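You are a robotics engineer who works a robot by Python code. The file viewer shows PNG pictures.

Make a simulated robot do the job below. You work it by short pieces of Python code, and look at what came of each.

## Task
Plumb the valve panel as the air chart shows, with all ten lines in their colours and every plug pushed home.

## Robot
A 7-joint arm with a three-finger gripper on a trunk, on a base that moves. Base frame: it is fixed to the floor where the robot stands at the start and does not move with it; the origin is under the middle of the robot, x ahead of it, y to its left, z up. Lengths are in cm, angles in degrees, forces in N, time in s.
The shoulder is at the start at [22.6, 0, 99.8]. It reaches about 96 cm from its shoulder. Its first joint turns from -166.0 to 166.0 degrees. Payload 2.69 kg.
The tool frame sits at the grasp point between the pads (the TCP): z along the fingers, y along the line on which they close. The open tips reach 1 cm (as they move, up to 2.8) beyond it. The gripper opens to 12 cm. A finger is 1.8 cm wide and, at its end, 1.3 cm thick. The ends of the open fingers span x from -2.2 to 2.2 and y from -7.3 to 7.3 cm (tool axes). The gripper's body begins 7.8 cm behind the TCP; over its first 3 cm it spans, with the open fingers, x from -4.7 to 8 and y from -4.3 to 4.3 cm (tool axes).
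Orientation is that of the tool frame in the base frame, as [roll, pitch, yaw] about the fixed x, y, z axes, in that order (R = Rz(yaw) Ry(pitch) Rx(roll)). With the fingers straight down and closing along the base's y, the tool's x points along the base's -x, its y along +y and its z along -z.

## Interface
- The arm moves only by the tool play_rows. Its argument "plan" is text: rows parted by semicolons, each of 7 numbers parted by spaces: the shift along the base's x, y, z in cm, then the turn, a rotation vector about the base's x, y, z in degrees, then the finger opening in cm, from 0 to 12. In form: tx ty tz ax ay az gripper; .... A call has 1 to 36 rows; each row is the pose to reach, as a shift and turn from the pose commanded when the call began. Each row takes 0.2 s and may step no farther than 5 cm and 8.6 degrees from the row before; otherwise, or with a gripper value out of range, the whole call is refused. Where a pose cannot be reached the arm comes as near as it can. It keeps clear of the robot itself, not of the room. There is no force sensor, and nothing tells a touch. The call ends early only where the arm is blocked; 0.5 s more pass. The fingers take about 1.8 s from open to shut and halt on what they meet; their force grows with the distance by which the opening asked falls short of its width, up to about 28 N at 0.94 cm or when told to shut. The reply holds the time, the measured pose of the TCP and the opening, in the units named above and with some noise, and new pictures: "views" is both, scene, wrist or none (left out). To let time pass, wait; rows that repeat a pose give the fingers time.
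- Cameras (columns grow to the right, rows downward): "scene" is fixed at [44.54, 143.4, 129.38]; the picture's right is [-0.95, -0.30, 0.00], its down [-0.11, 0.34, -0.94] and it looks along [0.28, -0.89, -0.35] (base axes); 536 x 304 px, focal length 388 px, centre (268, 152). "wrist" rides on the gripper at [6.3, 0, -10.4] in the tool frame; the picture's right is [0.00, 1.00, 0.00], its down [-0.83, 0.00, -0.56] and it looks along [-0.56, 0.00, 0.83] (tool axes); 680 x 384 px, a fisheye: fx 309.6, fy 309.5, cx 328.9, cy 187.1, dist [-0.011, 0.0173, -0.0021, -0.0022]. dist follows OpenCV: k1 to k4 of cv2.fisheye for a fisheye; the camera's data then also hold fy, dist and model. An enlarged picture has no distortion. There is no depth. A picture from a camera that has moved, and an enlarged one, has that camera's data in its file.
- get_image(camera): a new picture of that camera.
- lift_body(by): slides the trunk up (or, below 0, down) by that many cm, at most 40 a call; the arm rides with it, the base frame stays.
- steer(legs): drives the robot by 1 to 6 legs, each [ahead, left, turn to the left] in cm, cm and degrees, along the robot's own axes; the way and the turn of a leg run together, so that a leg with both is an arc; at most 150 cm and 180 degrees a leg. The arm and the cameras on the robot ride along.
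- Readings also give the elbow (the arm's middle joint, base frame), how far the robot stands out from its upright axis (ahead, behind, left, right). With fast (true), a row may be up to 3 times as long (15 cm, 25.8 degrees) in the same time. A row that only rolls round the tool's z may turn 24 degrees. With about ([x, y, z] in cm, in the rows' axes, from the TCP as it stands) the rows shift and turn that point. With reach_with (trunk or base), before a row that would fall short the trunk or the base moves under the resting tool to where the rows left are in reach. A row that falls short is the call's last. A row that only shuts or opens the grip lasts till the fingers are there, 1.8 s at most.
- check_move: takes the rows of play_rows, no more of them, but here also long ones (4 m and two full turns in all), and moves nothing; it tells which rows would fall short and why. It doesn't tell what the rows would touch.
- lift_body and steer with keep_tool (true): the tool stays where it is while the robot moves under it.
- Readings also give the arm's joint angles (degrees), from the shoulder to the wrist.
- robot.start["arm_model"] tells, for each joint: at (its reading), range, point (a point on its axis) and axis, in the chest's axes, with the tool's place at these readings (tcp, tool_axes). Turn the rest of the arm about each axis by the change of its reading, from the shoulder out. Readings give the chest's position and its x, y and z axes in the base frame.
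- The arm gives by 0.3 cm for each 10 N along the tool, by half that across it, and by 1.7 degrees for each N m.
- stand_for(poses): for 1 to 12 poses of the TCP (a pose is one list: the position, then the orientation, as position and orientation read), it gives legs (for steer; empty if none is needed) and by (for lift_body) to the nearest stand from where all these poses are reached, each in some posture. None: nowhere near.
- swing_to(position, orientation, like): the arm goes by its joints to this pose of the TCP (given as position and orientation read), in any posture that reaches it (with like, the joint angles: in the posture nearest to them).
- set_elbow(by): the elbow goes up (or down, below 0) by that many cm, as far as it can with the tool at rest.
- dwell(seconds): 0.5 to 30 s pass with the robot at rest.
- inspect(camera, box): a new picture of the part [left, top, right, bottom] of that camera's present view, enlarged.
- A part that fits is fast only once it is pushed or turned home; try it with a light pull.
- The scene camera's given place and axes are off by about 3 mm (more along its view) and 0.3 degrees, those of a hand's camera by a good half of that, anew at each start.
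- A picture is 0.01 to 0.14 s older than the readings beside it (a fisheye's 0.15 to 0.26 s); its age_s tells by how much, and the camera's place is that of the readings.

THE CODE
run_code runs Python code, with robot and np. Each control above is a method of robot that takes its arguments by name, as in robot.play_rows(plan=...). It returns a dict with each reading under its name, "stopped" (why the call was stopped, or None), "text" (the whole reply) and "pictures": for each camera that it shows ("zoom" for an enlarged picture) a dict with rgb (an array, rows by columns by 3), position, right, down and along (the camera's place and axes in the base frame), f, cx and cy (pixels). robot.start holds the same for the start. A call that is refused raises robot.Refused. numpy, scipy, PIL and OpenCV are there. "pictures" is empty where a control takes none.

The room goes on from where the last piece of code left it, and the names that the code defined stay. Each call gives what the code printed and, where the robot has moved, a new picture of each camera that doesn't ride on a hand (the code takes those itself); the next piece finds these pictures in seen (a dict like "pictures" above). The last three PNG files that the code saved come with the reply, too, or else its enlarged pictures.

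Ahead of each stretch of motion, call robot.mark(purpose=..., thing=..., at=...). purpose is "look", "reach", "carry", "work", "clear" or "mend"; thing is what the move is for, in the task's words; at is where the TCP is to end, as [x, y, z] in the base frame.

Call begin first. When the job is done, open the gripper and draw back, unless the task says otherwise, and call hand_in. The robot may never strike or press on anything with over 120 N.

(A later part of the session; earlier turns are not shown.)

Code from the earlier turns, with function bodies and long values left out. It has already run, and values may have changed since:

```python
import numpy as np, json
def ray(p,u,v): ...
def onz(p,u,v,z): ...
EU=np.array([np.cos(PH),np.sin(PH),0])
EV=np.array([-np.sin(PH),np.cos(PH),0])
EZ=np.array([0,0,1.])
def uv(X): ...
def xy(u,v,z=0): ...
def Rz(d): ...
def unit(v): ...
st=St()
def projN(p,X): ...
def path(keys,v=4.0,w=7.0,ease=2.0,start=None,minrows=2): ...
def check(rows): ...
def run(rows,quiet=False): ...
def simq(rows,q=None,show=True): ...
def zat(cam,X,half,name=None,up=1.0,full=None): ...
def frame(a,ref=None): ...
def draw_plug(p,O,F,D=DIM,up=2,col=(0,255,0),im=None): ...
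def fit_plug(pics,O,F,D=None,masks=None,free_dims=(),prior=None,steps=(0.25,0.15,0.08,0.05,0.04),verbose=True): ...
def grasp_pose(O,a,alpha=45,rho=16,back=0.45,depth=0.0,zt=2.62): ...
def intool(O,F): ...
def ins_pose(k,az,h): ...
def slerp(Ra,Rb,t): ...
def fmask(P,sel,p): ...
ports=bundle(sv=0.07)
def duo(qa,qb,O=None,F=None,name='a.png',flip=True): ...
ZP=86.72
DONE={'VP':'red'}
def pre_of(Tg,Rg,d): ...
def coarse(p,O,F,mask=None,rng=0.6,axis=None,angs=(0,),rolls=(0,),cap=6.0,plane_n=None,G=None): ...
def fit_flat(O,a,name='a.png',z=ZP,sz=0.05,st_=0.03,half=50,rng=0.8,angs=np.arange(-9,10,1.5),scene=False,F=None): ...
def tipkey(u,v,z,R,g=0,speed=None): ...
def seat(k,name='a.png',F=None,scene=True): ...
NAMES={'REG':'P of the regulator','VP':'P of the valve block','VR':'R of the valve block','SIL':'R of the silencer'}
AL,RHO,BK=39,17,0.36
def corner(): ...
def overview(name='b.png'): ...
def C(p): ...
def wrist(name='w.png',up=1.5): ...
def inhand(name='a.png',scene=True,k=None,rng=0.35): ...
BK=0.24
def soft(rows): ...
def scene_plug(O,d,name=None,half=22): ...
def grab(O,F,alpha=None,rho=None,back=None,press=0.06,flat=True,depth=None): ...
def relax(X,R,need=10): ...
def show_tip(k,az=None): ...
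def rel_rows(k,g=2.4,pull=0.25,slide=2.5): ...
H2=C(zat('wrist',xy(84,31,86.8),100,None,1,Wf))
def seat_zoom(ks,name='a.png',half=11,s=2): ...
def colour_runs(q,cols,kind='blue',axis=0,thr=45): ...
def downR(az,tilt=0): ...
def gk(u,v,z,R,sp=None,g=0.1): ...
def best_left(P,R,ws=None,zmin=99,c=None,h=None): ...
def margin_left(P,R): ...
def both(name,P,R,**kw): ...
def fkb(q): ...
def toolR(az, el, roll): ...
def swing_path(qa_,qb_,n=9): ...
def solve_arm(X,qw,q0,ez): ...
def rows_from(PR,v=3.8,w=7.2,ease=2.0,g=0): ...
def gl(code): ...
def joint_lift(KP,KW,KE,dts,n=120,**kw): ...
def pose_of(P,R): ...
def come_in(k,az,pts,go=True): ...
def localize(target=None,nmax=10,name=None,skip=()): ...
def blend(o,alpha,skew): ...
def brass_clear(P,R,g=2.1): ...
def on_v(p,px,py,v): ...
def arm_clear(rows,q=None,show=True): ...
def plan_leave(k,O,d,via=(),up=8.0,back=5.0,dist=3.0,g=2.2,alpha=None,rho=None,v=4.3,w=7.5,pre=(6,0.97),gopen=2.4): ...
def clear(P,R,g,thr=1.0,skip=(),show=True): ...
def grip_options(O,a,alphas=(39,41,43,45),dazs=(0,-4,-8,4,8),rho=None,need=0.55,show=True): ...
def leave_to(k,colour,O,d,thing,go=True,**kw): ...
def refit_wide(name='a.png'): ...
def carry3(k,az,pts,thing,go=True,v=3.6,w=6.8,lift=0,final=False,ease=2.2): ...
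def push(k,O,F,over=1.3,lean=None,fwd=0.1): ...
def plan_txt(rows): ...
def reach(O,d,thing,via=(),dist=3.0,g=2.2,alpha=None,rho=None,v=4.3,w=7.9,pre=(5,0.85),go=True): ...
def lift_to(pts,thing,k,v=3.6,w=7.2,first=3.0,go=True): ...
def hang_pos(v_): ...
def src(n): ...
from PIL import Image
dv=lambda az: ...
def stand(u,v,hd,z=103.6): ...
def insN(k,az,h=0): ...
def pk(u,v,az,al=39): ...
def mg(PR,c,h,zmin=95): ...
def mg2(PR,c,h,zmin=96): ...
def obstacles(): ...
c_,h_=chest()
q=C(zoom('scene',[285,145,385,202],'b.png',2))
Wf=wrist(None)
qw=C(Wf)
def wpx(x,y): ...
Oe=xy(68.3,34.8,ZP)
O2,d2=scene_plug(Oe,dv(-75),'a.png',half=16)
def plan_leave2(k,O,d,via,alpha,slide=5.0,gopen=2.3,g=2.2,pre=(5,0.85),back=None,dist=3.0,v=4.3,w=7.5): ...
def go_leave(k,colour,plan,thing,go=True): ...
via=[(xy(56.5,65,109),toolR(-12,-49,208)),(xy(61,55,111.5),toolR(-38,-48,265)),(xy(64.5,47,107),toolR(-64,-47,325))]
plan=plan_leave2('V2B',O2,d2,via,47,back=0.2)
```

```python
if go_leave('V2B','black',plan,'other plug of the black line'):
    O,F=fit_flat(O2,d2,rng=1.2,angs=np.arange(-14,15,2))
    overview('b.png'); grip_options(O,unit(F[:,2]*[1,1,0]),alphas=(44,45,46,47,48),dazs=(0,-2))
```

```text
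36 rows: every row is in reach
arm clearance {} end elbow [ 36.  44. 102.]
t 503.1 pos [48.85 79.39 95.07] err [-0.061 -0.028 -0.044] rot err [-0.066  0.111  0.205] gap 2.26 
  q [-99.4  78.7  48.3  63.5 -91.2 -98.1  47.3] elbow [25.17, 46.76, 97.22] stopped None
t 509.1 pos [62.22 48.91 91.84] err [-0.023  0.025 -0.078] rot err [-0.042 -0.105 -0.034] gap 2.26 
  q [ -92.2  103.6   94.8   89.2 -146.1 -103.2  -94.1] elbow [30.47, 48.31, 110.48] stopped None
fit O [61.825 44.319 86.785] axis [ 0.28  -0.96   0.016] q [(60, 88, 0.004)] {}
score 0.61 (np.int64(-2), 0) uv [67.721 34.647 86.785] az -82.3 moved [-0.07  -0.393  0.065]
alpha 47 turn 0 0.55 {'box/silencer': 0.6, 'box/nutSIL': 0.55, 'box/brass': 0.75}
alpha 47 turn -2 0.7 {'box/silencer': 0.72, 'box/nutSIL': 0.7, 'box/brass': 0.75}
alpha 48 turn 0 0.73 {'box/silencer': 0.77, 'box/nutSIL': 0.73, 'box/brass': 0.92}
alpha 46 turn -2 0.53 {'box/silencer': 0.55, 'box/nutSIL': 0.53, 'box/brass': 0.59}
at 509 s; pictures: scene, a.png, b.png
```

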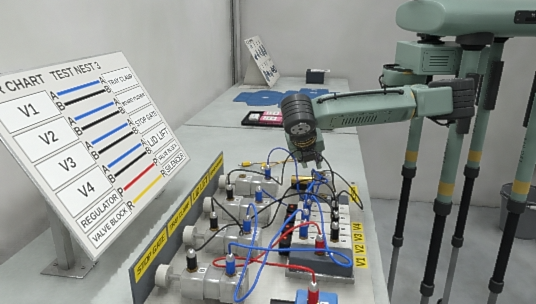

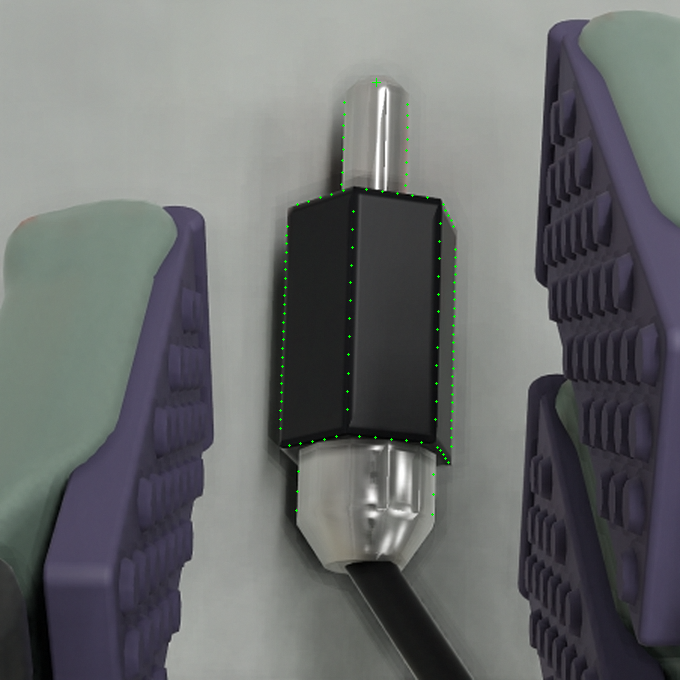

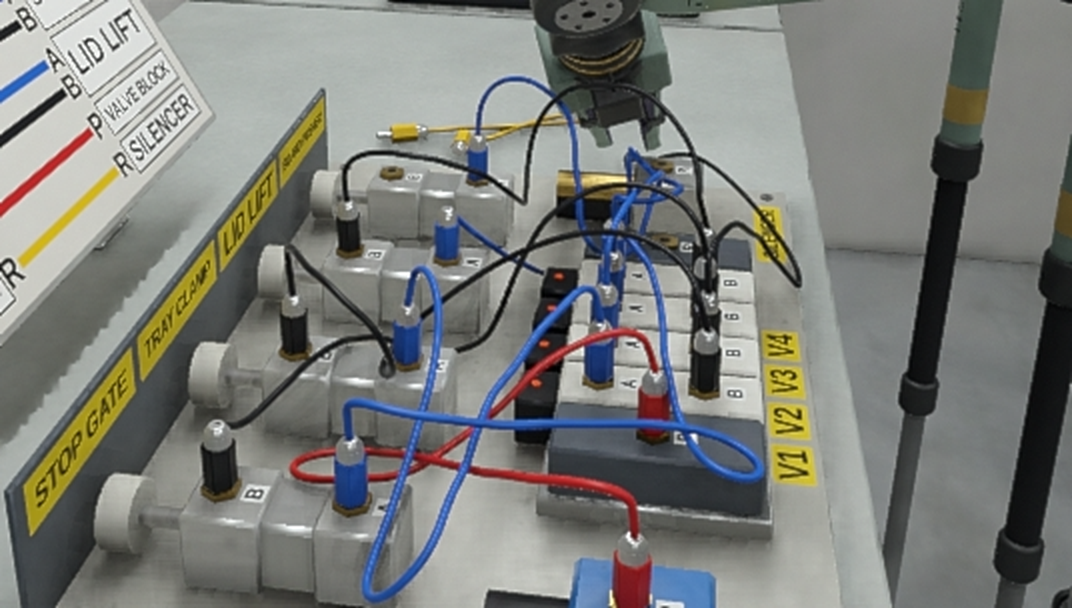

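```python
ok=grab(O,F,alpha=47,back=0.2); print(ok, st.gap)
```

```text
clearance {'box/silencer': 0.43, 'box/nutSIL': 0.37}
to [61.638 47.524 89.072] depth 0.07 bias [ 0.004 -0.285 -0.001]
t 511.3 pos [61.39 47.71 89.07] err [-0.244 -0.099 -0.003] rot err [-0.363  0.411 -0.099] gap 1.52 
  q [ -93.   102.5   97.1   92.1 -144.6 -101.2  -92.8] elbow [30.02, 47.98, 109.11] stopped None
wrist score 0.4 (np.float64(1.5), -5)
in tool: front [0.674 0.432 3.803] alpha 48.5 skew 4.3 roll 35.0
in tool: front [0.674 0.432 3.803] alpha 48.5 skew 4.3 roll 35.0
leading fingertip below the hex face by 0.59
True 1.52
at 511 s; pictures: scene, a.png
```

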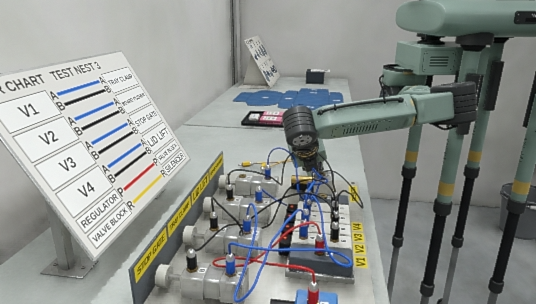

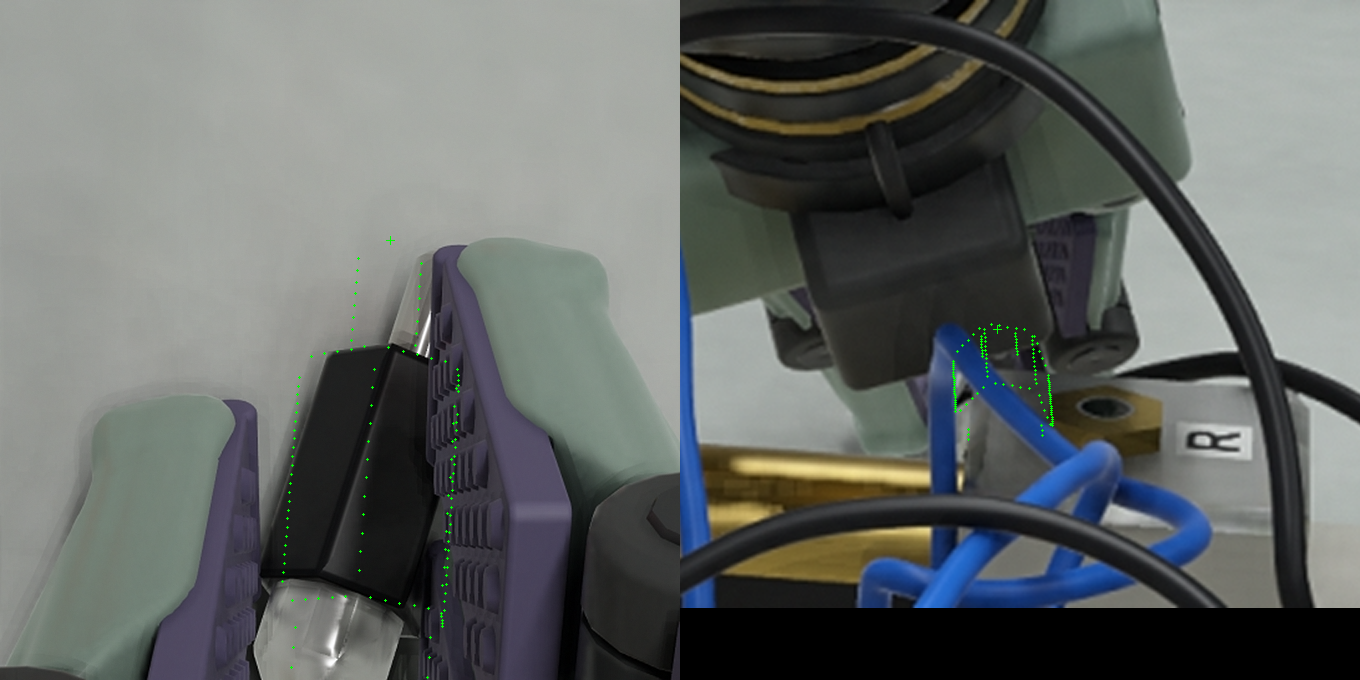

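```python
Wf=wrist(None); Oh=st.T+st.R@st.o; qa=C(zat('wrist',Oh,70,None,1,Wf))
O1,F1,sc,an=coarse(qa,np.r_[Oh[:2],ZP],frame(dv(-97)),fmask,0.8,EZ,np.arange(-12,12.1,2),plane_n=EZ,rolls=range(-30,30,5))
print(sc,an,uv(O1),np.degrees(np.arctan2(*uv(F1[:,2])[1::-1])))
pr=lambda O2_,F2_,O0=O1.copy(),F0=F1.copy():np.r_[(O2_-O0)/0.15,(F2_[:,2]-F0[:,2])/0.05]
O1,F1,_=fit_plug([qa],O1,F1,masks=[fmask],steps=(0.05,0.04,0.03),prior=pr); print(uv(O1),uv(F1[:,2]),np.degrees(np.arctan2(*uv(F1[:,2])[1::-1]))); intool(O1,F1)
Image.fromarray(draw_plug(qa,O1,F1,up=1)).save('a.png'); Image.fromarray(Wf['rgb']).resize((1360,768),Image.LANCZOS).save('b.png')
```

```text
0.6161382794380188 (np.float64(-2.0), 0) [66.857 34.771 86.72 ] -99.0
fit O [60.947 44.273 86.674] axis [-0.01  -1.     0.019] q [(37, 88, 0.002)] {}
[66.846 34.731 86.674] [-0.159 -0.987  0.019] -99.1382834649029
in tool: front [0.442 0.687 4.15 ] alpha 42.5 skew 16.5 roll 39.7
at 511 s; pictures: a.png, b.png
```

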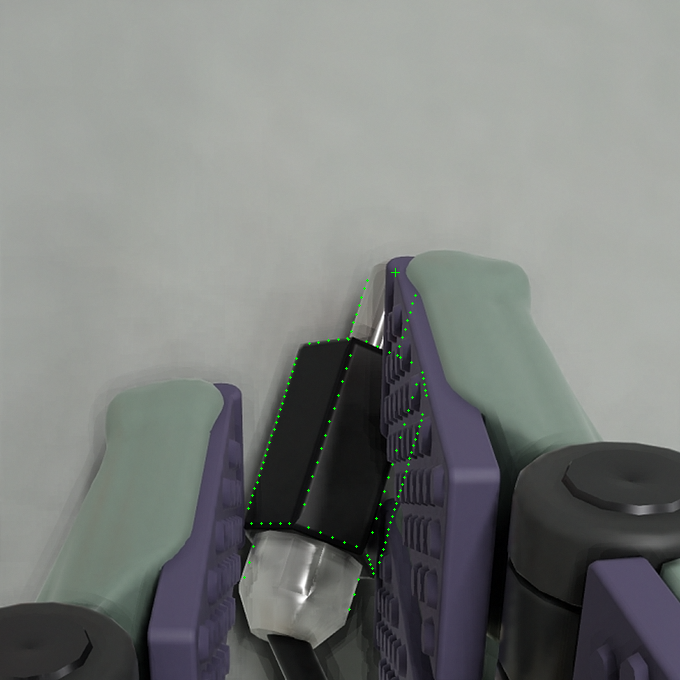

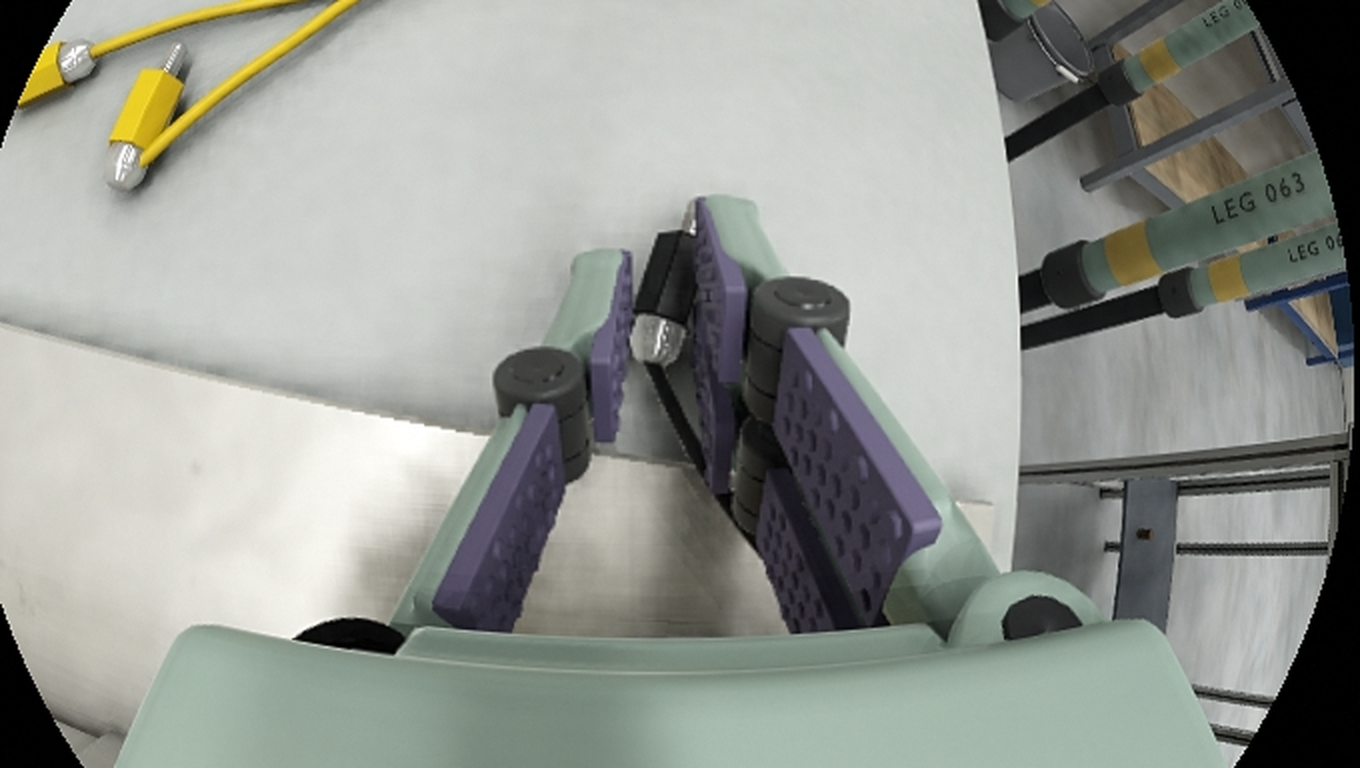

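```python
st.o,st.f=intool(O1,F1)
On=xy(69.8,31.4,ZP); azn=-76; dn=dv(azn)
grip_options(On,dn,alphas=(39,40,41,42,43),dazs=(0,))
Rn=Rz(azn+99.1)@st.CR; b=st.T-st.CP
Pn=np.r_[(On-Rn@st.o)[:2]-b[:2],st.CP[2]]
Pm=(st.CP+Pn)/2+0.6*EZ; Rm=slerp(st.CR,Rn,0.5)
r0=path([(st.CP+0.45*EZ+0.1*(Pn-st.CP),slerp(st.CR,Rn,0.05),0,1.0),(Pm,Rm,0,1.5),(Pn+0.35*EZ,Rn,0,1.2),(Pn+0.05*EZ,Rn,0,0.5)],w=5,ease=1.2)
r0+=[(Pn+0.05*EZ,Rn,0),(Pn+0.05*EZ,Rn,2.4)]
Tg,Rg=grasp_pose(On,dn,alpha=41,rho=RHO,back=BK)
r1=soft(path([(Pn+1.2*EZ,slerp(Rn,Rg,0.2),2.4,1.0),(pre_of(Tg,Rg,2.4),Rg,2.2,1.2)],w=5,ease=1.2,start=(Pn+0.05*EZ,Rn,2.4)))
check(r0+r1); arm_clear(r0+r1+[(Tg,Rg,2)])
for p,R,g_ in (r0+r1): print(uv(p+R@st.o).round(1),g_,clear(p,R,max(g_,1.5),thr=0.8,show=False,skip=('bench',)))
```

```text
in tool: front [0.442 0.687 4.15 ] alpha 42.5 skew 16.5 roll 39.7
alpha 43 turn 0 0.54 {'box/silencer': 0.54, 'box/brass': 1.47}
alpha 42 turn 0 0.36 {'box/silencer': 0.36, 'box/nutSIL': 1.34, 'box/brass': 1.28}
alpha 41 turn 0 0.23 {'box/silencer': 0.23, 'box/nutSIL': 1.14, 'box/brass': 1.09}
alpha 40 turn 0 0.17 {'box/silencer': 0.17, 'box/nutSIL': 0.92, 'box/brass': 0.9}
17 rows: every row is in reach
arm clearance {} end elbow [ 35.  43. 108.]
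[67.2 34.5 87.1] 0.0 {'box/nutSIL': 0.79}
[67.8 33.8 87.2] 0.0 {}
[68.3 33.3 87.3] 0.0 {'box/silencer': 0.78}
[68.9 32.7 87.2] 0.0 {'box/silencer': 0.61}
[69.4 32.  87.2] 0.0 {'box/silencer': 0.41}
[70.  31.5 87. ] 0.0 {'box/silencer': 0.56}
[70.  31.5 86.7] 0.0 {'box/silencer': 0.34}
[70.  31.5 86.7] 0 {'box/silencer': 0.34}
[70.  31.5 86.7] 2.4 {'box/silencer': 0.34}
[69.9 31.4 87.3] 2.4 {'box/silencer': 0.6}
[69.7 31.4 88.1] 2.3723649365623865 {}
[69.7 31.6 88.7] 2.2947384880862747 {}
[69.6 31.9 89. ] 2.2321093130793144 {}
[69.6 32.1 89.1] 2.2 {}
[69.6 32.1 89.1] 2.2 {}
[69.6 32.1 89.1] 2.2 {}
[69.6 32.1 89.1] 2.2 {}
at 511 s; pictures: scene
```

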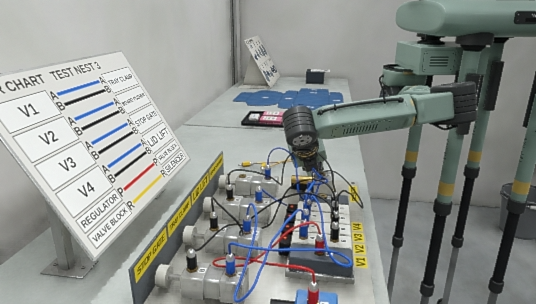

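```python
for (u_,v_,azn) in ((71,30.8,-80),(71.5,31,-80),(71.5,31,-84),(72,31,-78),(70.5,30.3,-80)):
    On=xy(u_,v_,ZP); dn=dv(azn); Rn=Rz(azn+99.1)@st.CR; Pn=np.r_[(On-Rn@st.o)[:2]-b[:2],st.CP[2]]
    Tg,Rg=grasp_pose(On,dn,alpha=40,rho=RHO,back=BK)
    print(u_,v_,azn,'set',clear(Pn,Rn,1.5,thr=2,show=False,skip=('bench',)),'pick',clear(Tg,Rg,2.2,thr=2,show=False,skip=('bench',)),mg2((Tg,Rg),c_,h_))
```

```text
71 30.8 -80 set {'box/silencer': 1.41} pick {'box/silencer': 1.13, 'box/brass': 1.24} 15
71.5 31 -80 set {'box/silencer': 1.56} pick {'box/silencer': 1.54, 'box/brass': 1.11} 15
71.5 31 -84 set {'box/silencer': 1.84} pick {'wrist/plugBPA': 1.55, 'box/brass': 1.22} 15
72 31 -78 set {'box/silencer': 1.65} pick {'box/silencer': 1.59, 'box/brass': 1.1} 16
70.5 30.3 -80 set {'box/silencer': 1.42} pick {'box/silencer': 1.07, 'box/brass': 1.54} 15
at 511 s; pictures: none, as the robot has not moved
```

```python
On=xy(71,30.8,ZP); azn=-80; dn=dv(azn)
Rn=Rz(azn+99.1)@st.CR
Pn=np.r_[(On-Rn@st.o)[:2]-b[:2],st.CP[2]]
Pm=(st.CP+Pn)/2+0.6*EZ; Rm=slerp(st.CR,Rn,0.45)
r0=path([(st.CP+0.45*EZ+0.1*(Pn-st.CP),slerp(st.CR,Rn,0.05),0,1.0),(Pm,Rm,0,1.5),(Pn+0.35*EZ,Rn,0,1.2),(Pn+0.05*EZ,Rn,0,0.5)],w=5,ease=1.2)
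r0+=[(Pn+0.05*EZ,Rn,0),(Pn+0.05*EZ,Rn,2.4)]
Tg,Rg=grasp_pose(On,dn,alpha=40,rho=RHO,back=BK)
r1=soft(path([(Pn+1.2*EZ,slerp(Rn,Rg,0.2),2.4,1.0),(pre_of(Tg,Rg,2.4),Rg,2.2,1.2)],w=5,ease=1.2,start=(Pn+0.05*EZ,Rn,2.4)))
if check(r0+r1):
    robot.mark(purpose='mend',thing='grip the black plug anew, clear of the silencer',at=[float(x) for x in Tg]); run(r0+r1)
    O,F=fit_flat(On,dn,rng=1.5,angs=np.arange(-20,21,2)); overview('b.png')
    grip_options(O,unit(F[:,2]*[1,1,0]),alphas=(39,40,41,43),dazs=(0,))
```

```text
17 rows: every row is in reach
t 515.0 pos [65.59 45.52 91.08] err [ 0.029  0.047 -0.047] rot err [ 0.213  0.219 -0.096] gap 2.26 
  q [ -90.7   97.5   92.5   91.6 -148.1  -99.6 -100.9] elbow [31.03, 49.02, 106.9] stopped None
fit O [66.064 40.957 86.754] axis [ 0.402 -0.915  0.023] q [(61, 88, 0.003)] {}
score 0.62 (np.int64(4), 0) uv [71.414 30.693 86.754] az -74.8 moved [ 0.425 -0.045  0.034]
alpha 39 turn 0 0.79 {'box/silencer': 0.79, 'box/brass': 1.16}
alpha 40 turn 0 0.97 {'box/silencer': 0.97, 'box/brass': 1.37}
alpha 41 turn 0 1.15 {'box/silencer': 1.15}
alpha 43 turn 0 1.5 {}
at 515 s; pictures: scene, a.png, b.png
```

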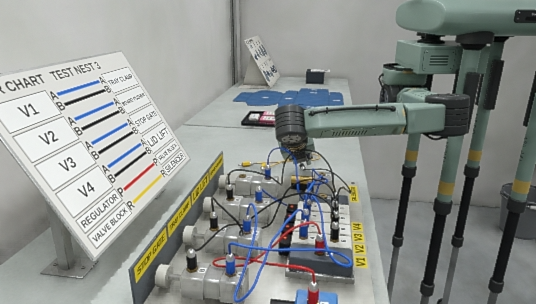

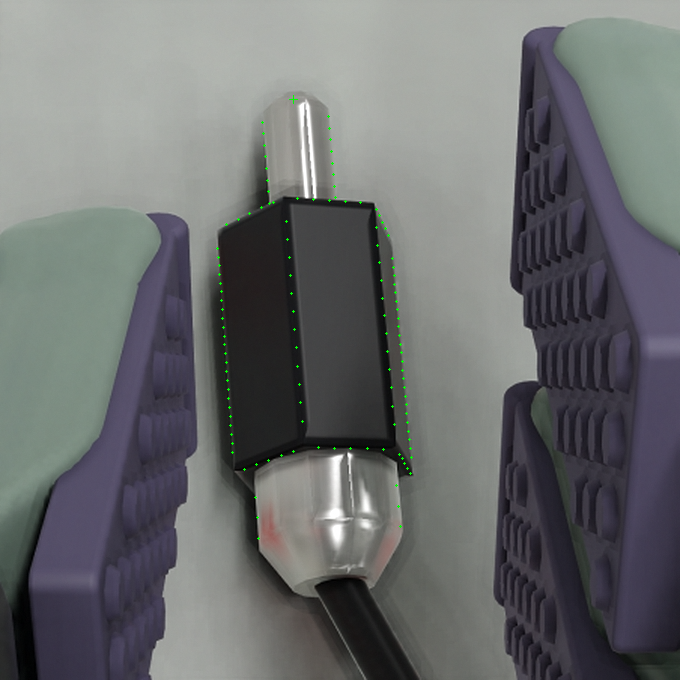

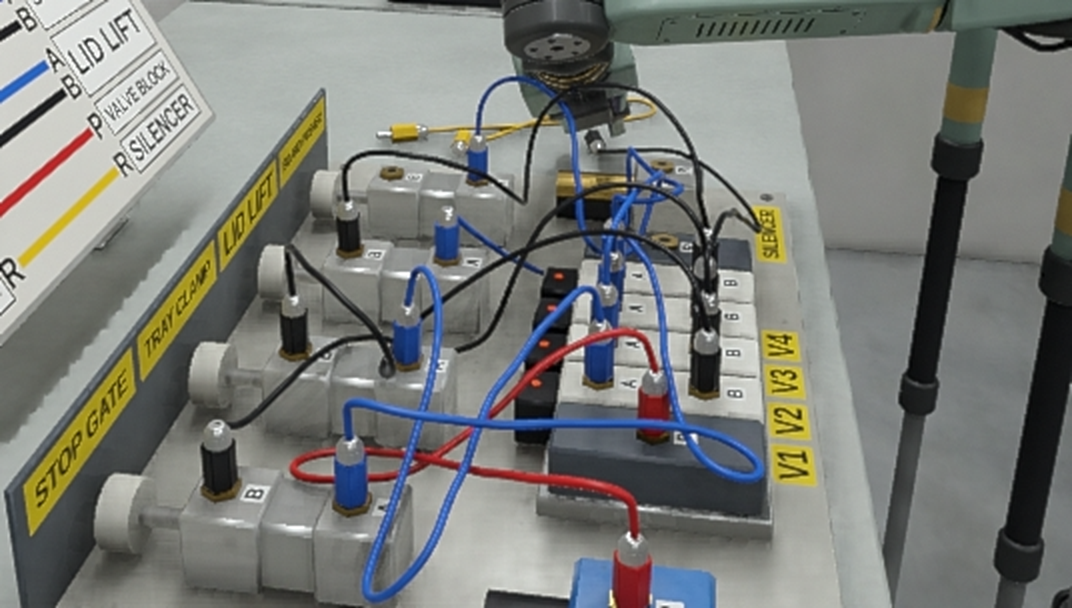

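```python
ok=grab(O,F,alpha=40,back=0.3); print(ok, st.gap)
```

```text
clearance {}
to [65.367 44.287 89.017] depth -0.03 bias [ 0.128 -0.207 -0.131]
t 517.2 pos [65.09 44.48 89.25] err [-0.149 -0.014  0.102] rot err [-0.406  0.143  0.148] gap 1.44 
  q [ -94.6   95.8   93.5   96.4 -147.3  -93.9 -103.9] elbow [28.68, 48.12, 105.66] stopped None
wrist score 0.51 (np.float64(-3.0), 0)
in tool: front [0.302 0.101 4.038] alpha 41.4 skew -0.1 roll 35.7
in tool: front [0.302 0.101 4.038] alpha 41.4 skew -0.1 roll 35.7
leading fingertip below the hex face by 0.36
True 1.44
at 517 s; pictures: scene, a.png
```

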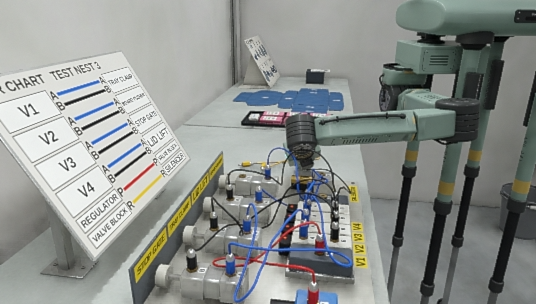

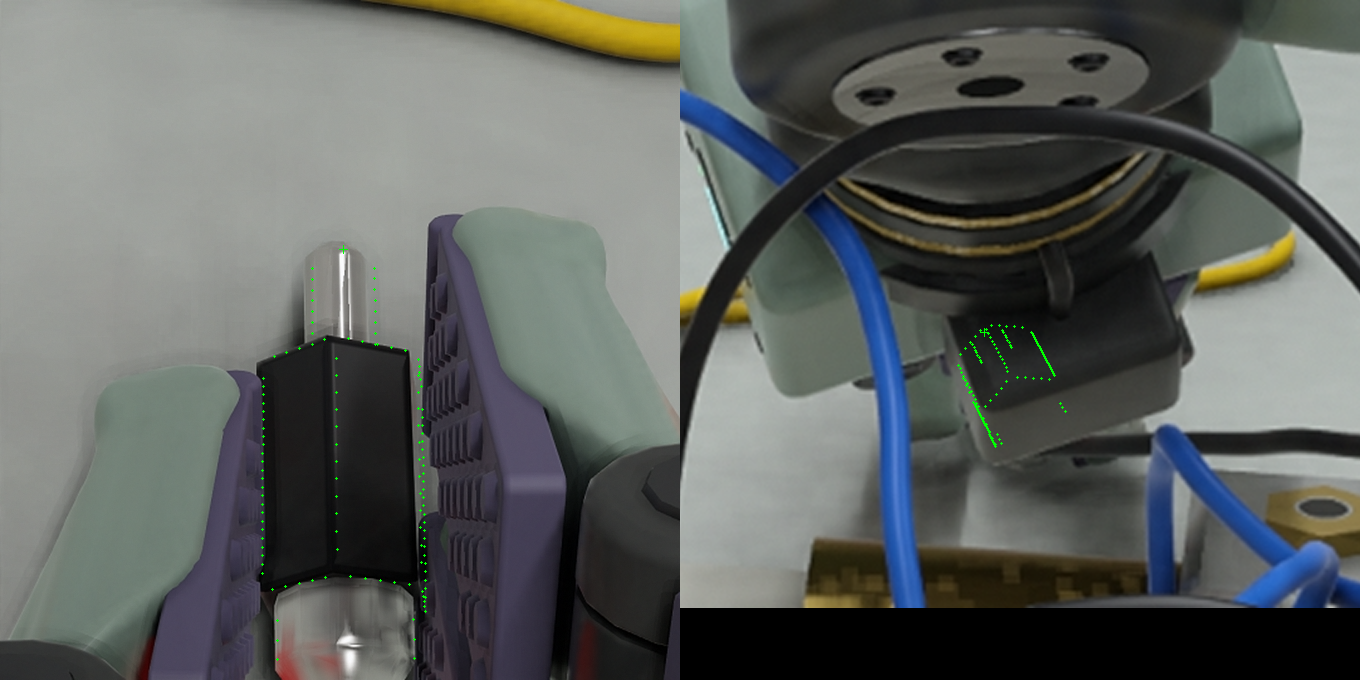

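```python
refit_wide()
for az in (70,78,86):
    print(az,mg2(ins_pose('BPB',az,0),c_,h_)); clear(*ins_pose('BPB',az,0),2.3,thr=2.0)
pts=[(70.5,33,98,0.06),(67,44,113,0.3),(65,59,125,0.55),(75,61,121,0.8),(83.5,55,109,0.96),(84.5,51.5,100,1.0)]
carry3('BPB',80,pts,'black line',lift=3,final=True,go=False)
R0_=st.CR; Th,Rh=ins_pose('BPB',80,2.3)
keys=[(st.CP+3*EZ,st.CR,0,2.5)]+[tipkey(*p[:3],relax(xy(*p[:3]),slerp(R0_,Rh,p[3]))) for p in pts]+[(Th,Rh,0,1.8)]
rows=path(keys,v=3.6,w=6.8,ease=2.2); simq(rows)
for p,R,g_ in rows[::3]: print(uv(p+R@st.o).round(1),'cam',uv(p+R@np.array([8,0,-10.4])).round(1),'axis',uv(R@st.f[:,2]).round(2))
```

```text
search 0.63 (np.float64(-2.0), 5)
in tool: front [0.266 0.043 4.145] alpha 42.1 skew -2.3 roll 33.4
70 18
clearance {'finger/BP': 0.22, 'finger/BProd': 1.22, 'finger/nutBPB': 0.93}
78 18
clearance {'finger/BP': 0.22, 'finger/BProd': 1.19, 'finger/nutBPB': 0.87}
86 14
clearance {'finger/BP': 0.31, 'finger/BProd': 1.18, 'finger/nutBPB': 0.86}
34 rows: every row is in reach
arm clearance {} end elbow [ 47.  38. 122.]
clearance {'finger/BP': 0.23, 'finger/nutBPB': 0.74}
0 [ -94.   96.   93.   96. -148.  -94. -104.] 0.01 [ 29.  48. 106.]
7 [-102.  115.   72.   93. -145. -101. -103.] 0.0 [ 26.  43. 119.]
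14 [-118.  121.   51.  101. -119.  -91.  -95.] 0.0 [ 20.  36. 123.]
21 [-103.  124.   59.   92.  -83.  -89.  -71.] 0.0 [ 27.  40. 124.]
28 [-79. 124.  83.  97. -81. -91. -87.] 0.0 [ 39.  44. 123.]
34 [ -76.  123.   97.  106.  -79.  -83. -101.] 0.0 [ 41.  45. 122.]
[71.3 30.9 87.6] cam [ 74.   38.  102.2] axis [ 0.31 -0.95  0.02]
[70.8 32.3 96.1] cam [ 73.6  38.4 111.2] axis [ 0.28 -0.96 -0.04]
[ 69.4  35.8 103.4] cam [ 70.6  37.6 119.8] axis [ 0.31 -0.91 -0.27]
[ 68.5  38.8 107. ] cam [ 67.2  35.5 123.1] axis [ 0.41 -0.78 -0.48]
[ 67.4  42.5 111.2] cam [ 64.3  34.2 125.1] axis [ 0.51 -0.58 -0.64]
[ 66.   49.1 118.1] cam [ 63.1  36.6 128.5] axis [ 0.49 -0.33 -0.81]
[ 65.   56.7 124. ] cam [ 62.6  41.6 130.2] axis [ 0.38 -0.06 -0.92]
[ 71.1  61.  122.9] cam [ 67.8  45.2 126.3] axis [ 0.25  0.09 -0.96]
[ 79.4  59.2 116.9] cam [ 75.7  43.6 120.7] axis [ 0.16  0.08 -0.98]
[ 83.7  54.7 108.2] cam [ 80.8  39.3 113.5] axis [ 0.04  0.01 -1.  ]
[84.5 51.4 99.2] cam [ 82.   36.1 104.8] axis [-0.  0. -1.]
[84.4 51.1 94.3] cam [82.  35.8 99.9] axis [-0.  0. -1.]
at 517 s; pictures: scene, a.png
```

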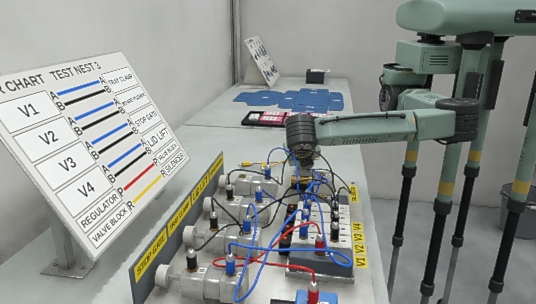

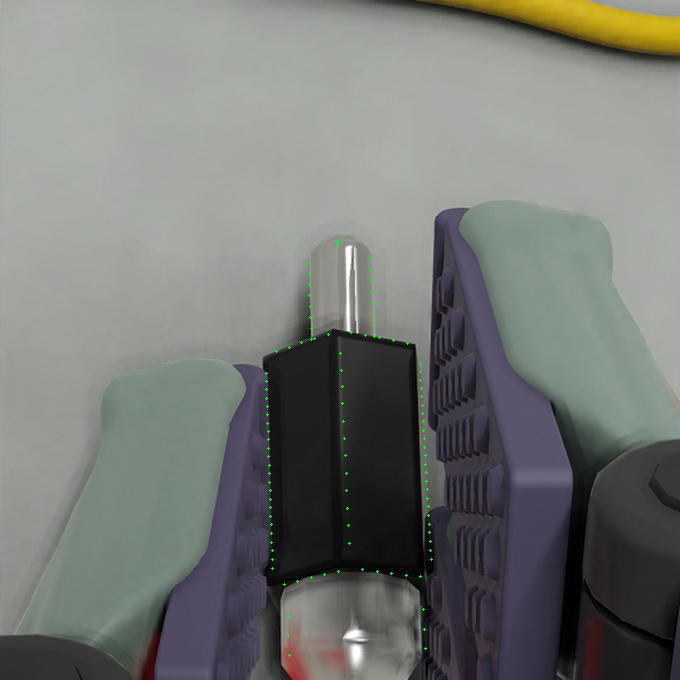

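```python
if carry3('BPB',76,pts,'black line',lift=3,final=True):
    localize('BPB'); refit_wide(); O,F=inhand(k='BPB'); corner(); show_tip('BPB'); overview('c.png')
```

```text
34 rows: every row is in reach
arm clearance {} end elbow [ 46.  38. 122.]
clearance {'finger/BP': 0.22, 'finger/nutBPB': 0.72}
t 524.3 pos [75.81 60.48 96.91] err [-0.002 -0.036 -0.07 ] rot err [-0.16  -0.097  0.151] gap 1.44 
  q [ -77.5  101.6   79.8  108.4  -62.  -101.2  -90.5] elbow [39.3, 49.47, 109.84] stopped None
localize {'BPB': (0.0, 0.53)} 
  shift uv [ 0.047 -0.002  0.014] turn [-0.005 -0.013 -0.004]
search 0.65 (np.float64(2.0), -5)
in tool: front [0.294 0.131 4.175] alpha 42.5 skew -0.1 roll 38.8
localize {'BPB': (0.0, 0.53)} 
  shift uv [ 0.047 -0.002  0.014] turn [-0.005 -0.013 -0.004]
wrist score 0.65 (np.float64(0.0), 0)
in tool: front [0.289 0.128 4.202] alpha 43.2 skew -0.0 roll 38.0
wrist only: tip-hole [-0.139 -0.09   0.938]
scene score 0.58 slide 0.11 tip -3.0 weight 63.0
fit O [75.826 63.167 93.608] axis [-0.032 -0.01  -0.999] q [(38, 88, 0.008), (33, 88, 0.01)] {}
in tool: front [0.215 0.125 4.348] alpha 42.7 skew -0.2 roll 38.4
tip-hole [-0.095  0.067  0.879] tilt [-1.907 -0.3  ]
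leading fingertip below the hex face by 0.24
at 524 s; pictures: scene, a.png, b.png, c.png
```

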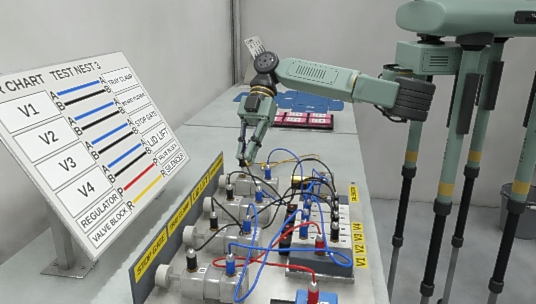

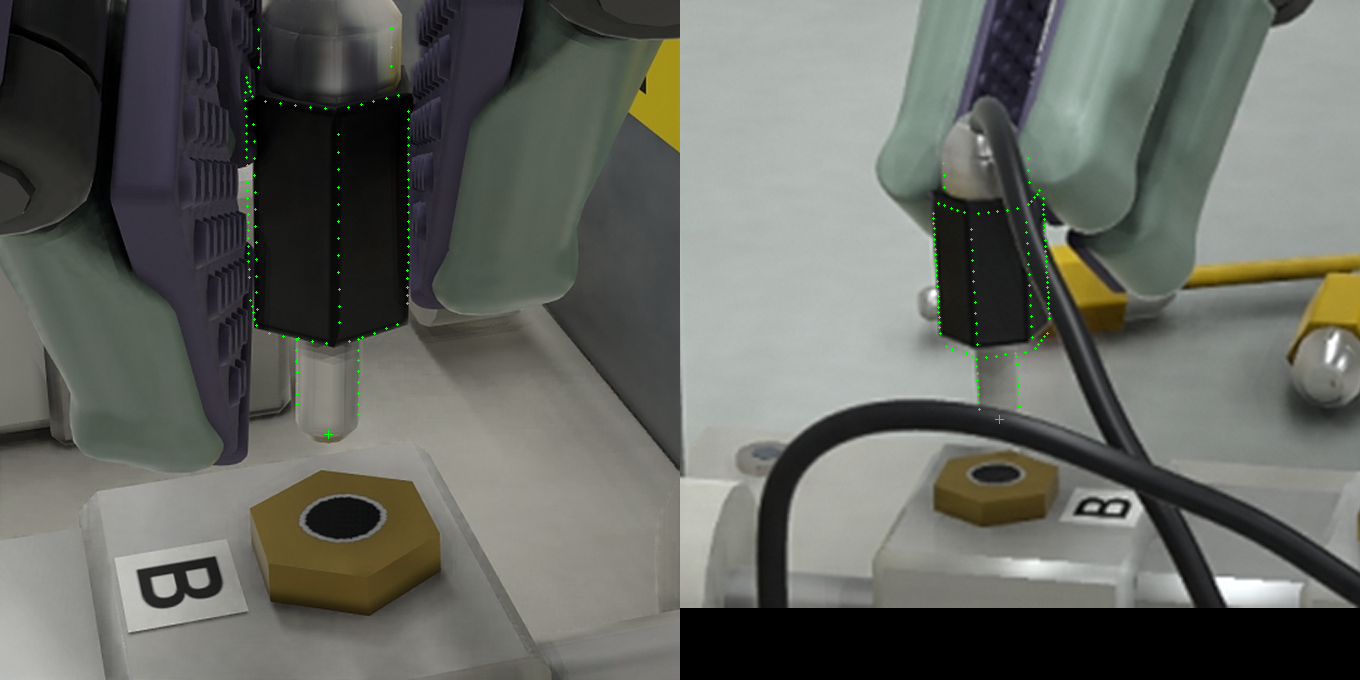

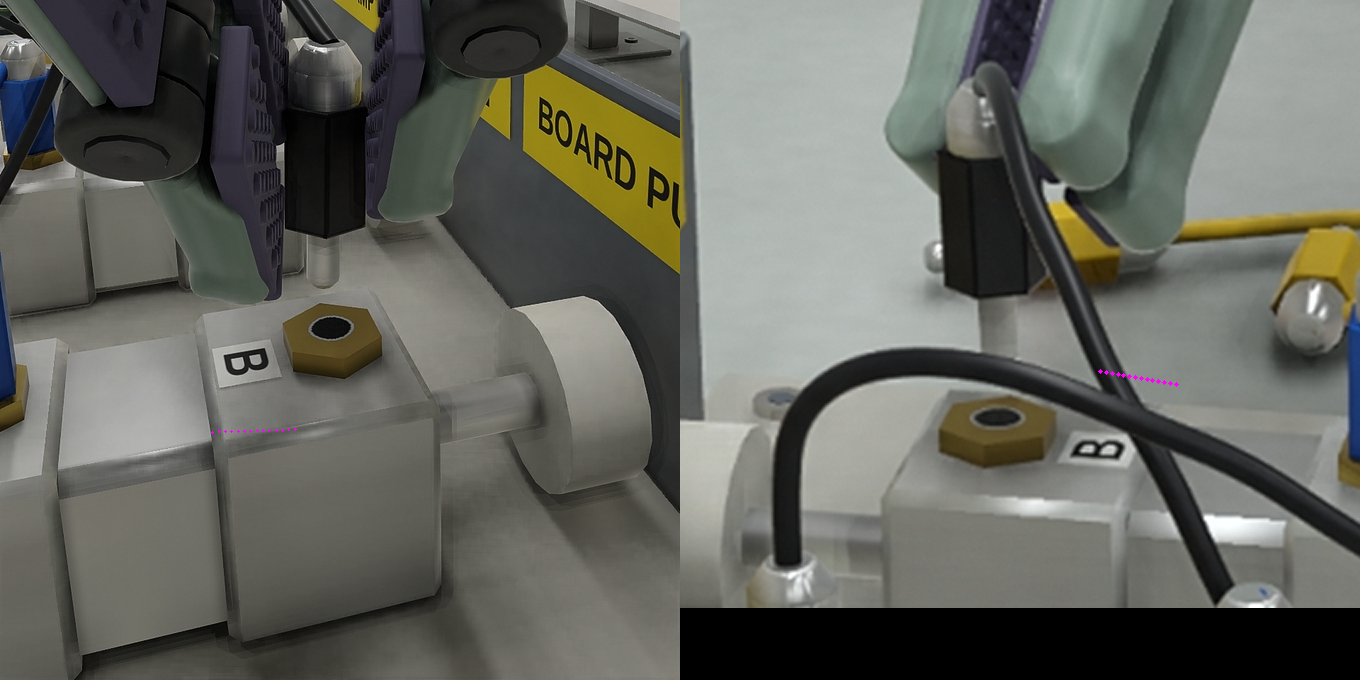

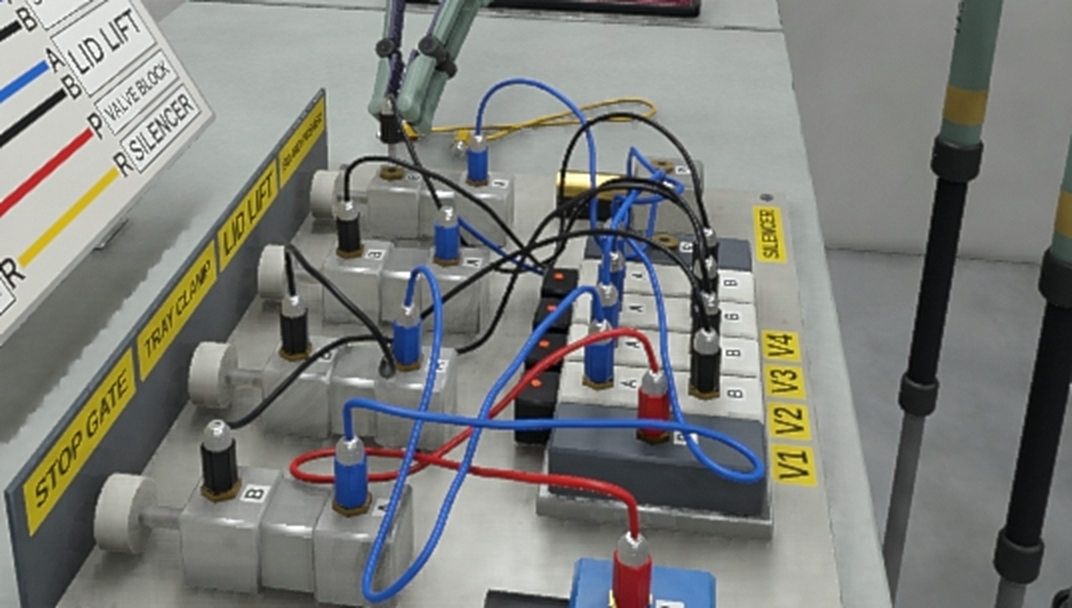

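```python
qa,qb=st.qa,st.qb; dd=unit(O-qa['position'])
pr=lambda O2_,F2_,F0=F.copy():(F2_[:,2]-F0[:,2])/0.02
O_,F_,_=fit_plug([qa,qb],O-0.26*dd,F,masks=[fmask,fmask],steps=(0.05,0.04,0.03),prior=pr)
st.o,st.f=intool(O_,F_); duo(qa,qb,O_,F_,'a.png',flip=True)
print('tip-hole',uv(O_+1.3*F_[:,2]-ports['BPB']),'tilt',np.degrees(uv(F_[:,2])[:2])); corner()
print('hole in scene',projN(qb,ports['BPB'])*2)
```

```text
fit O [75.815 62.983 93.704] axis [-0.042  0.001 -0.999] q [(42, 88, 0.005), (18, 88, 0.011)] {}
in tool: front [0.288 0.123 4.153] alpha 42.1 skew 0.4 roll 35.8
tip-hole [-0.144 -0.097  0.976] tilt [-2.388  0.424]
leading fingertip below the hex face by 0.33
hole in scene [510.77  472.944]
at 524 s; pictures: a.png
```

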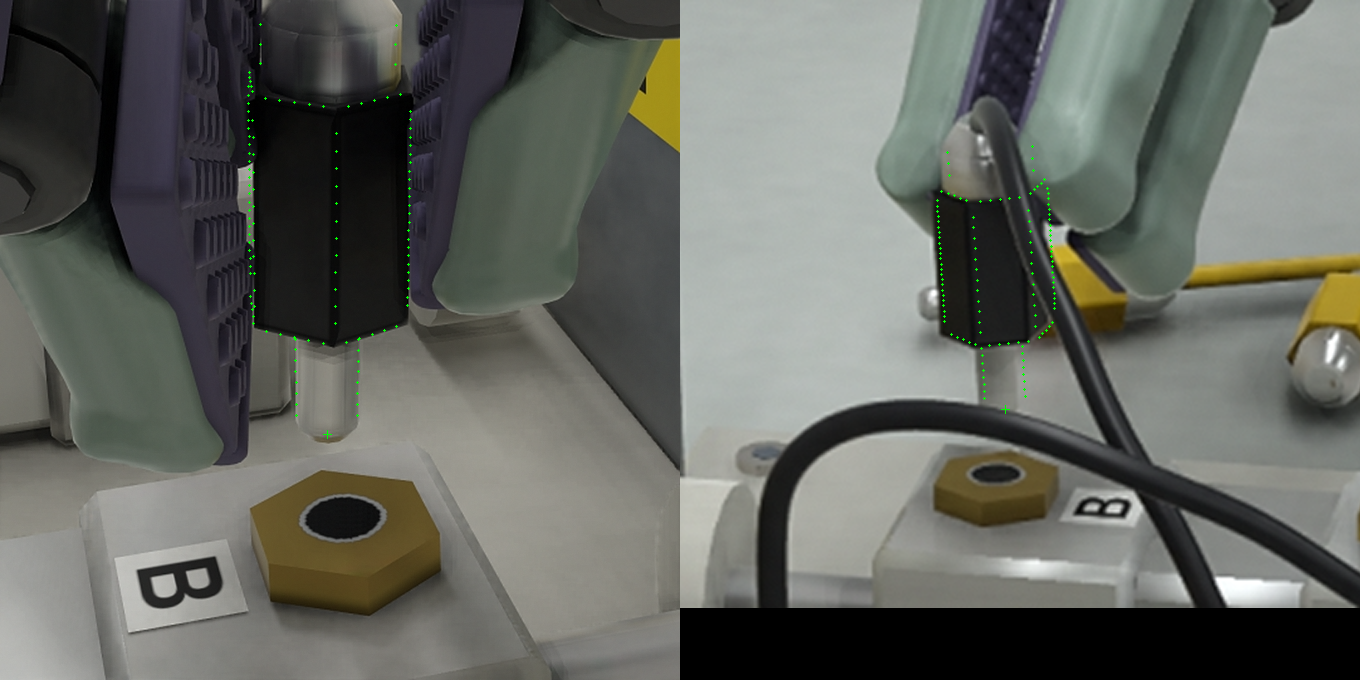

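```python
O_=O_+0.025*EU+0.02*EV; st.o,st.f=intool(O_,F_)
push('BPB',O_,F_,lean=2.0)
seat('BPB','a.png'); seat_zoom(['BPB','LLB','BPA'],'b.png')
```

```text
in tool: front [0.269 0.104 4.169] alpha 42.1 skew 0.4 roll 35.8
t 527.2 pos [75.68 60.45 94.49] err [-0.064 -0.359  0.996] rot err [ 1.624 -0.309  0.139] gap 1.4 
  q [-78.9  98.7  81.3 110.4 -59.3 -98.7 -92.7] elbow [38.44, 49.93, 108.01] stopped None
front by hand [-0.104 -0.    -0.243]
scene gap -0.03 score 0.66 roll 0
at 527 s; pictures: scene, a.png, b.png
```

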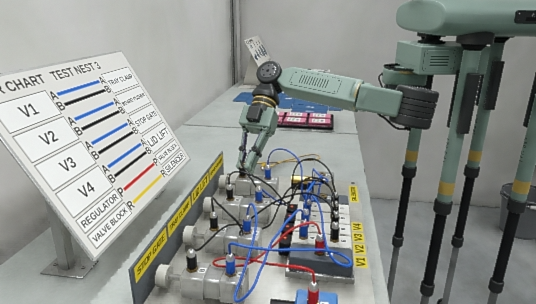

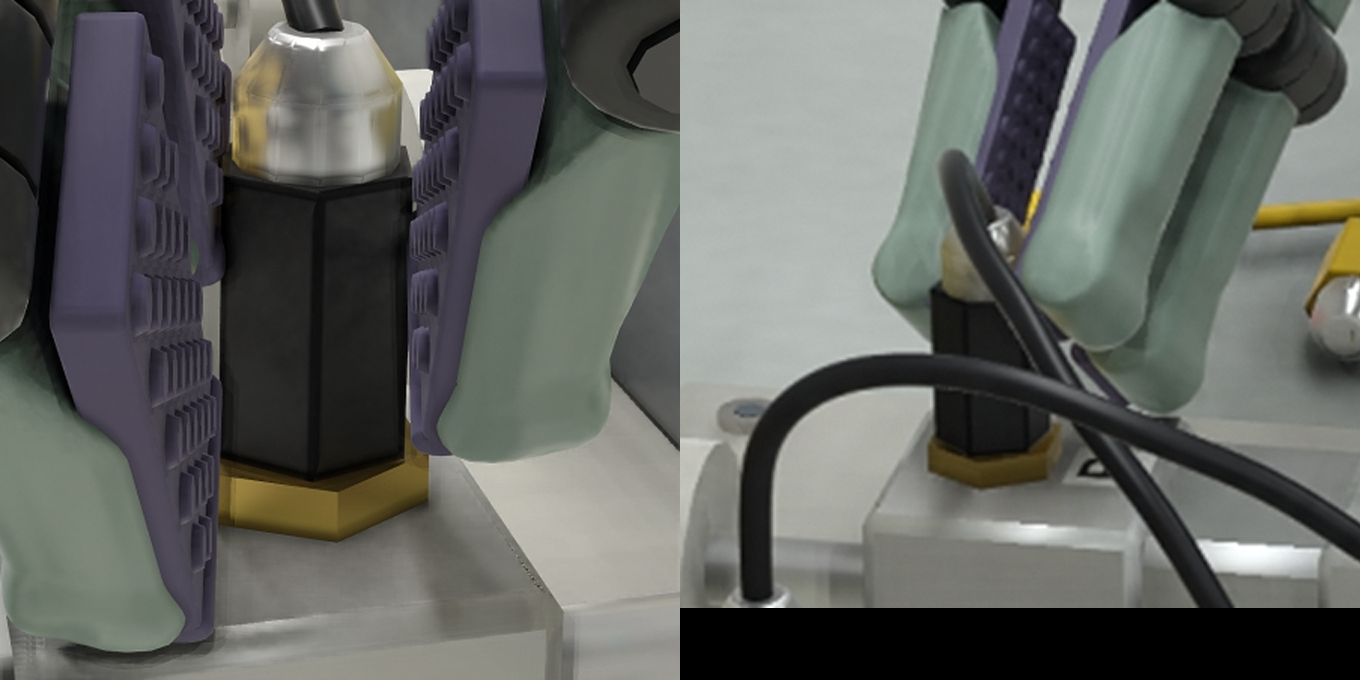

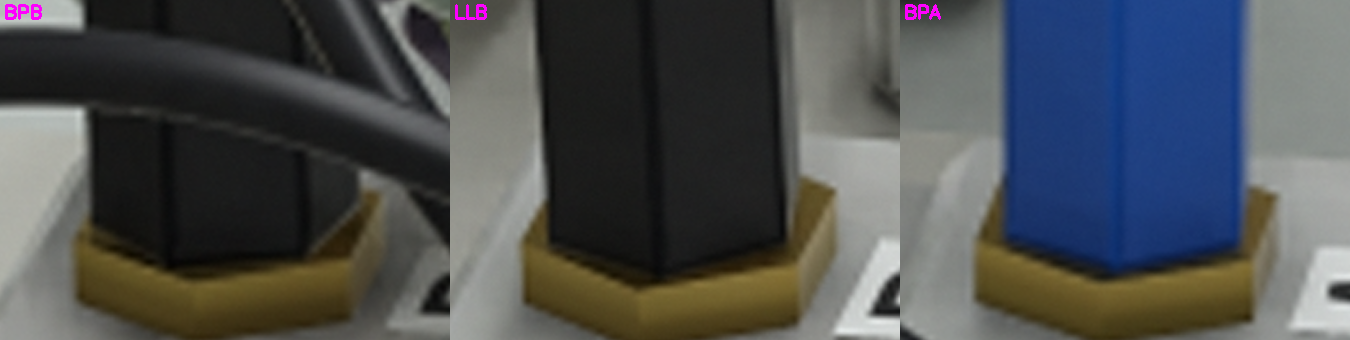

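```python
DONE['V2B']='black'
qy=C(zat('scene',xy(85,32,87),26,'a.png',2))
Oy=xy(88.3,33.3,ZP); dy=dv(18)
Image.fromarray(draw_plug(qy,Oy,frame(dy),up=2)).save('a.png')
O3,F3,sc,an=coarse(H2,xy(89,32.7,ZP),frame(dv(15)),None,1.5,EZ,np.arange(-18,19,3),plane_n=EZ); print('old wrist picture',sc,uv(O3),np.degrees(np.arctan2(*uv(F3[:,2])[1::-1])))
via=[(xy(82.5,41,104),toolR(62,-46,150)),(xy(82,35,104.5),toolR(42,-43,100)),(xy(82,32,101),toolR(26,-40,52))]
plan=plan_leave2('BPB',Oy,dy,via,39,slide=4.0,gopen=2.4,pre=(3,0.85))
go_leave('BPB','black',plan,'yellow line',go=False); print(mg2(plan[2:],c_,h_))
for p,R,g_ in plan[1][::3]: print(uv(p).round(1), 'cam',uv(p+R@np.array([8,0,-10.4])).round(1),'tip',uv(p+R@np.array([0,0,2.7])).round(1))
```

```text
old wrist picture 0.6572921276092529 [89.679 33.746 86.72 ] 29.999999999999993
43 rows: every row is in reach
arm clearance {} end elbow [ 32.  43. 105.]
0 [-79.  98.  81. 109. -60. -98. -92.] 0.01 [ 39.  50. 108.]
8 [ -78.  102.   77.  111.  -65. -102.  -93.] 0.0 [ 39.  49. 110.]
16 [-84. 108.  68. 122. -71. -97. -48.] 0.0 [ 35.  48. 114.]
24 [-91. 109.  64. 131. -76. -84.   7.] 0.0 [ 32.  47. 115.]
32 [-98. 106.  68. 139. -71. -68.  63.] 0.0 [ 27.  46. 113.]
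40 [-104.   97.   86.  136.  -66.  -42.  117.] 0.0 [ 23.  46. 107.]
43 [-101.   95.   90.  136.  -59.  -43.  114.] 0.0 [ 25.  47. 105.]
11
[83.8 48.4 95.5] cam [80.7 35.9 98.2] tip [84.2 50.  93.4]
[ 82.9  44.5 100.5] cam [ 79.7  32.1 103.3] tip [83.3 46.2 98.4]
[ 82.6  42.3 103.2] cam [ 75.9  31.4 105.8] tip [ 83.3  44.  101.2]
[ 82.5  40.7 104. ] cam [ 72.9  32.1 106.7] tip [ 83.4  42.4 102.1]
[ 82.3  38.5 104.3] cam [ 70.8  32.9 107.5] tip [ 83.4  40.1 102.5]
[ 82.1  36.5 104.5] cam [ 70.   34.2 109. ] tip [ 83.5  38.  102.6]
[ 82.   34.7 104.5] cam [ 70.5  35.3 110.9] tip [ 83.5  36.  102.6]
[ 82.   33.2 103.6] cam [ 72.   35.7 111.8] tip [ 83.6  34.4 101.8]
[ 82.   32.2 102.1] cam [ 73.9  35.6 111.8] tip [ 83.8  33.2 100.3]
[82.  32.3 99.8] cam [ 75.7  35.9 110.8] tip [84.  33.1 98.1]
[82.1 33.5 96.1] cam [ 77.2  36.7 107.9] tip [84.2 34.  94.5]
[83.4 33.3 91.8] cam [ 79.3  36.  104. ] tip [85.5 33.5 90.2]
[83.5 33.3 91.6] cam [ 79.4  35.9 103.8] tip [85.6 33.5 90. ]
at 527 s; pictures: scene, a.png
```

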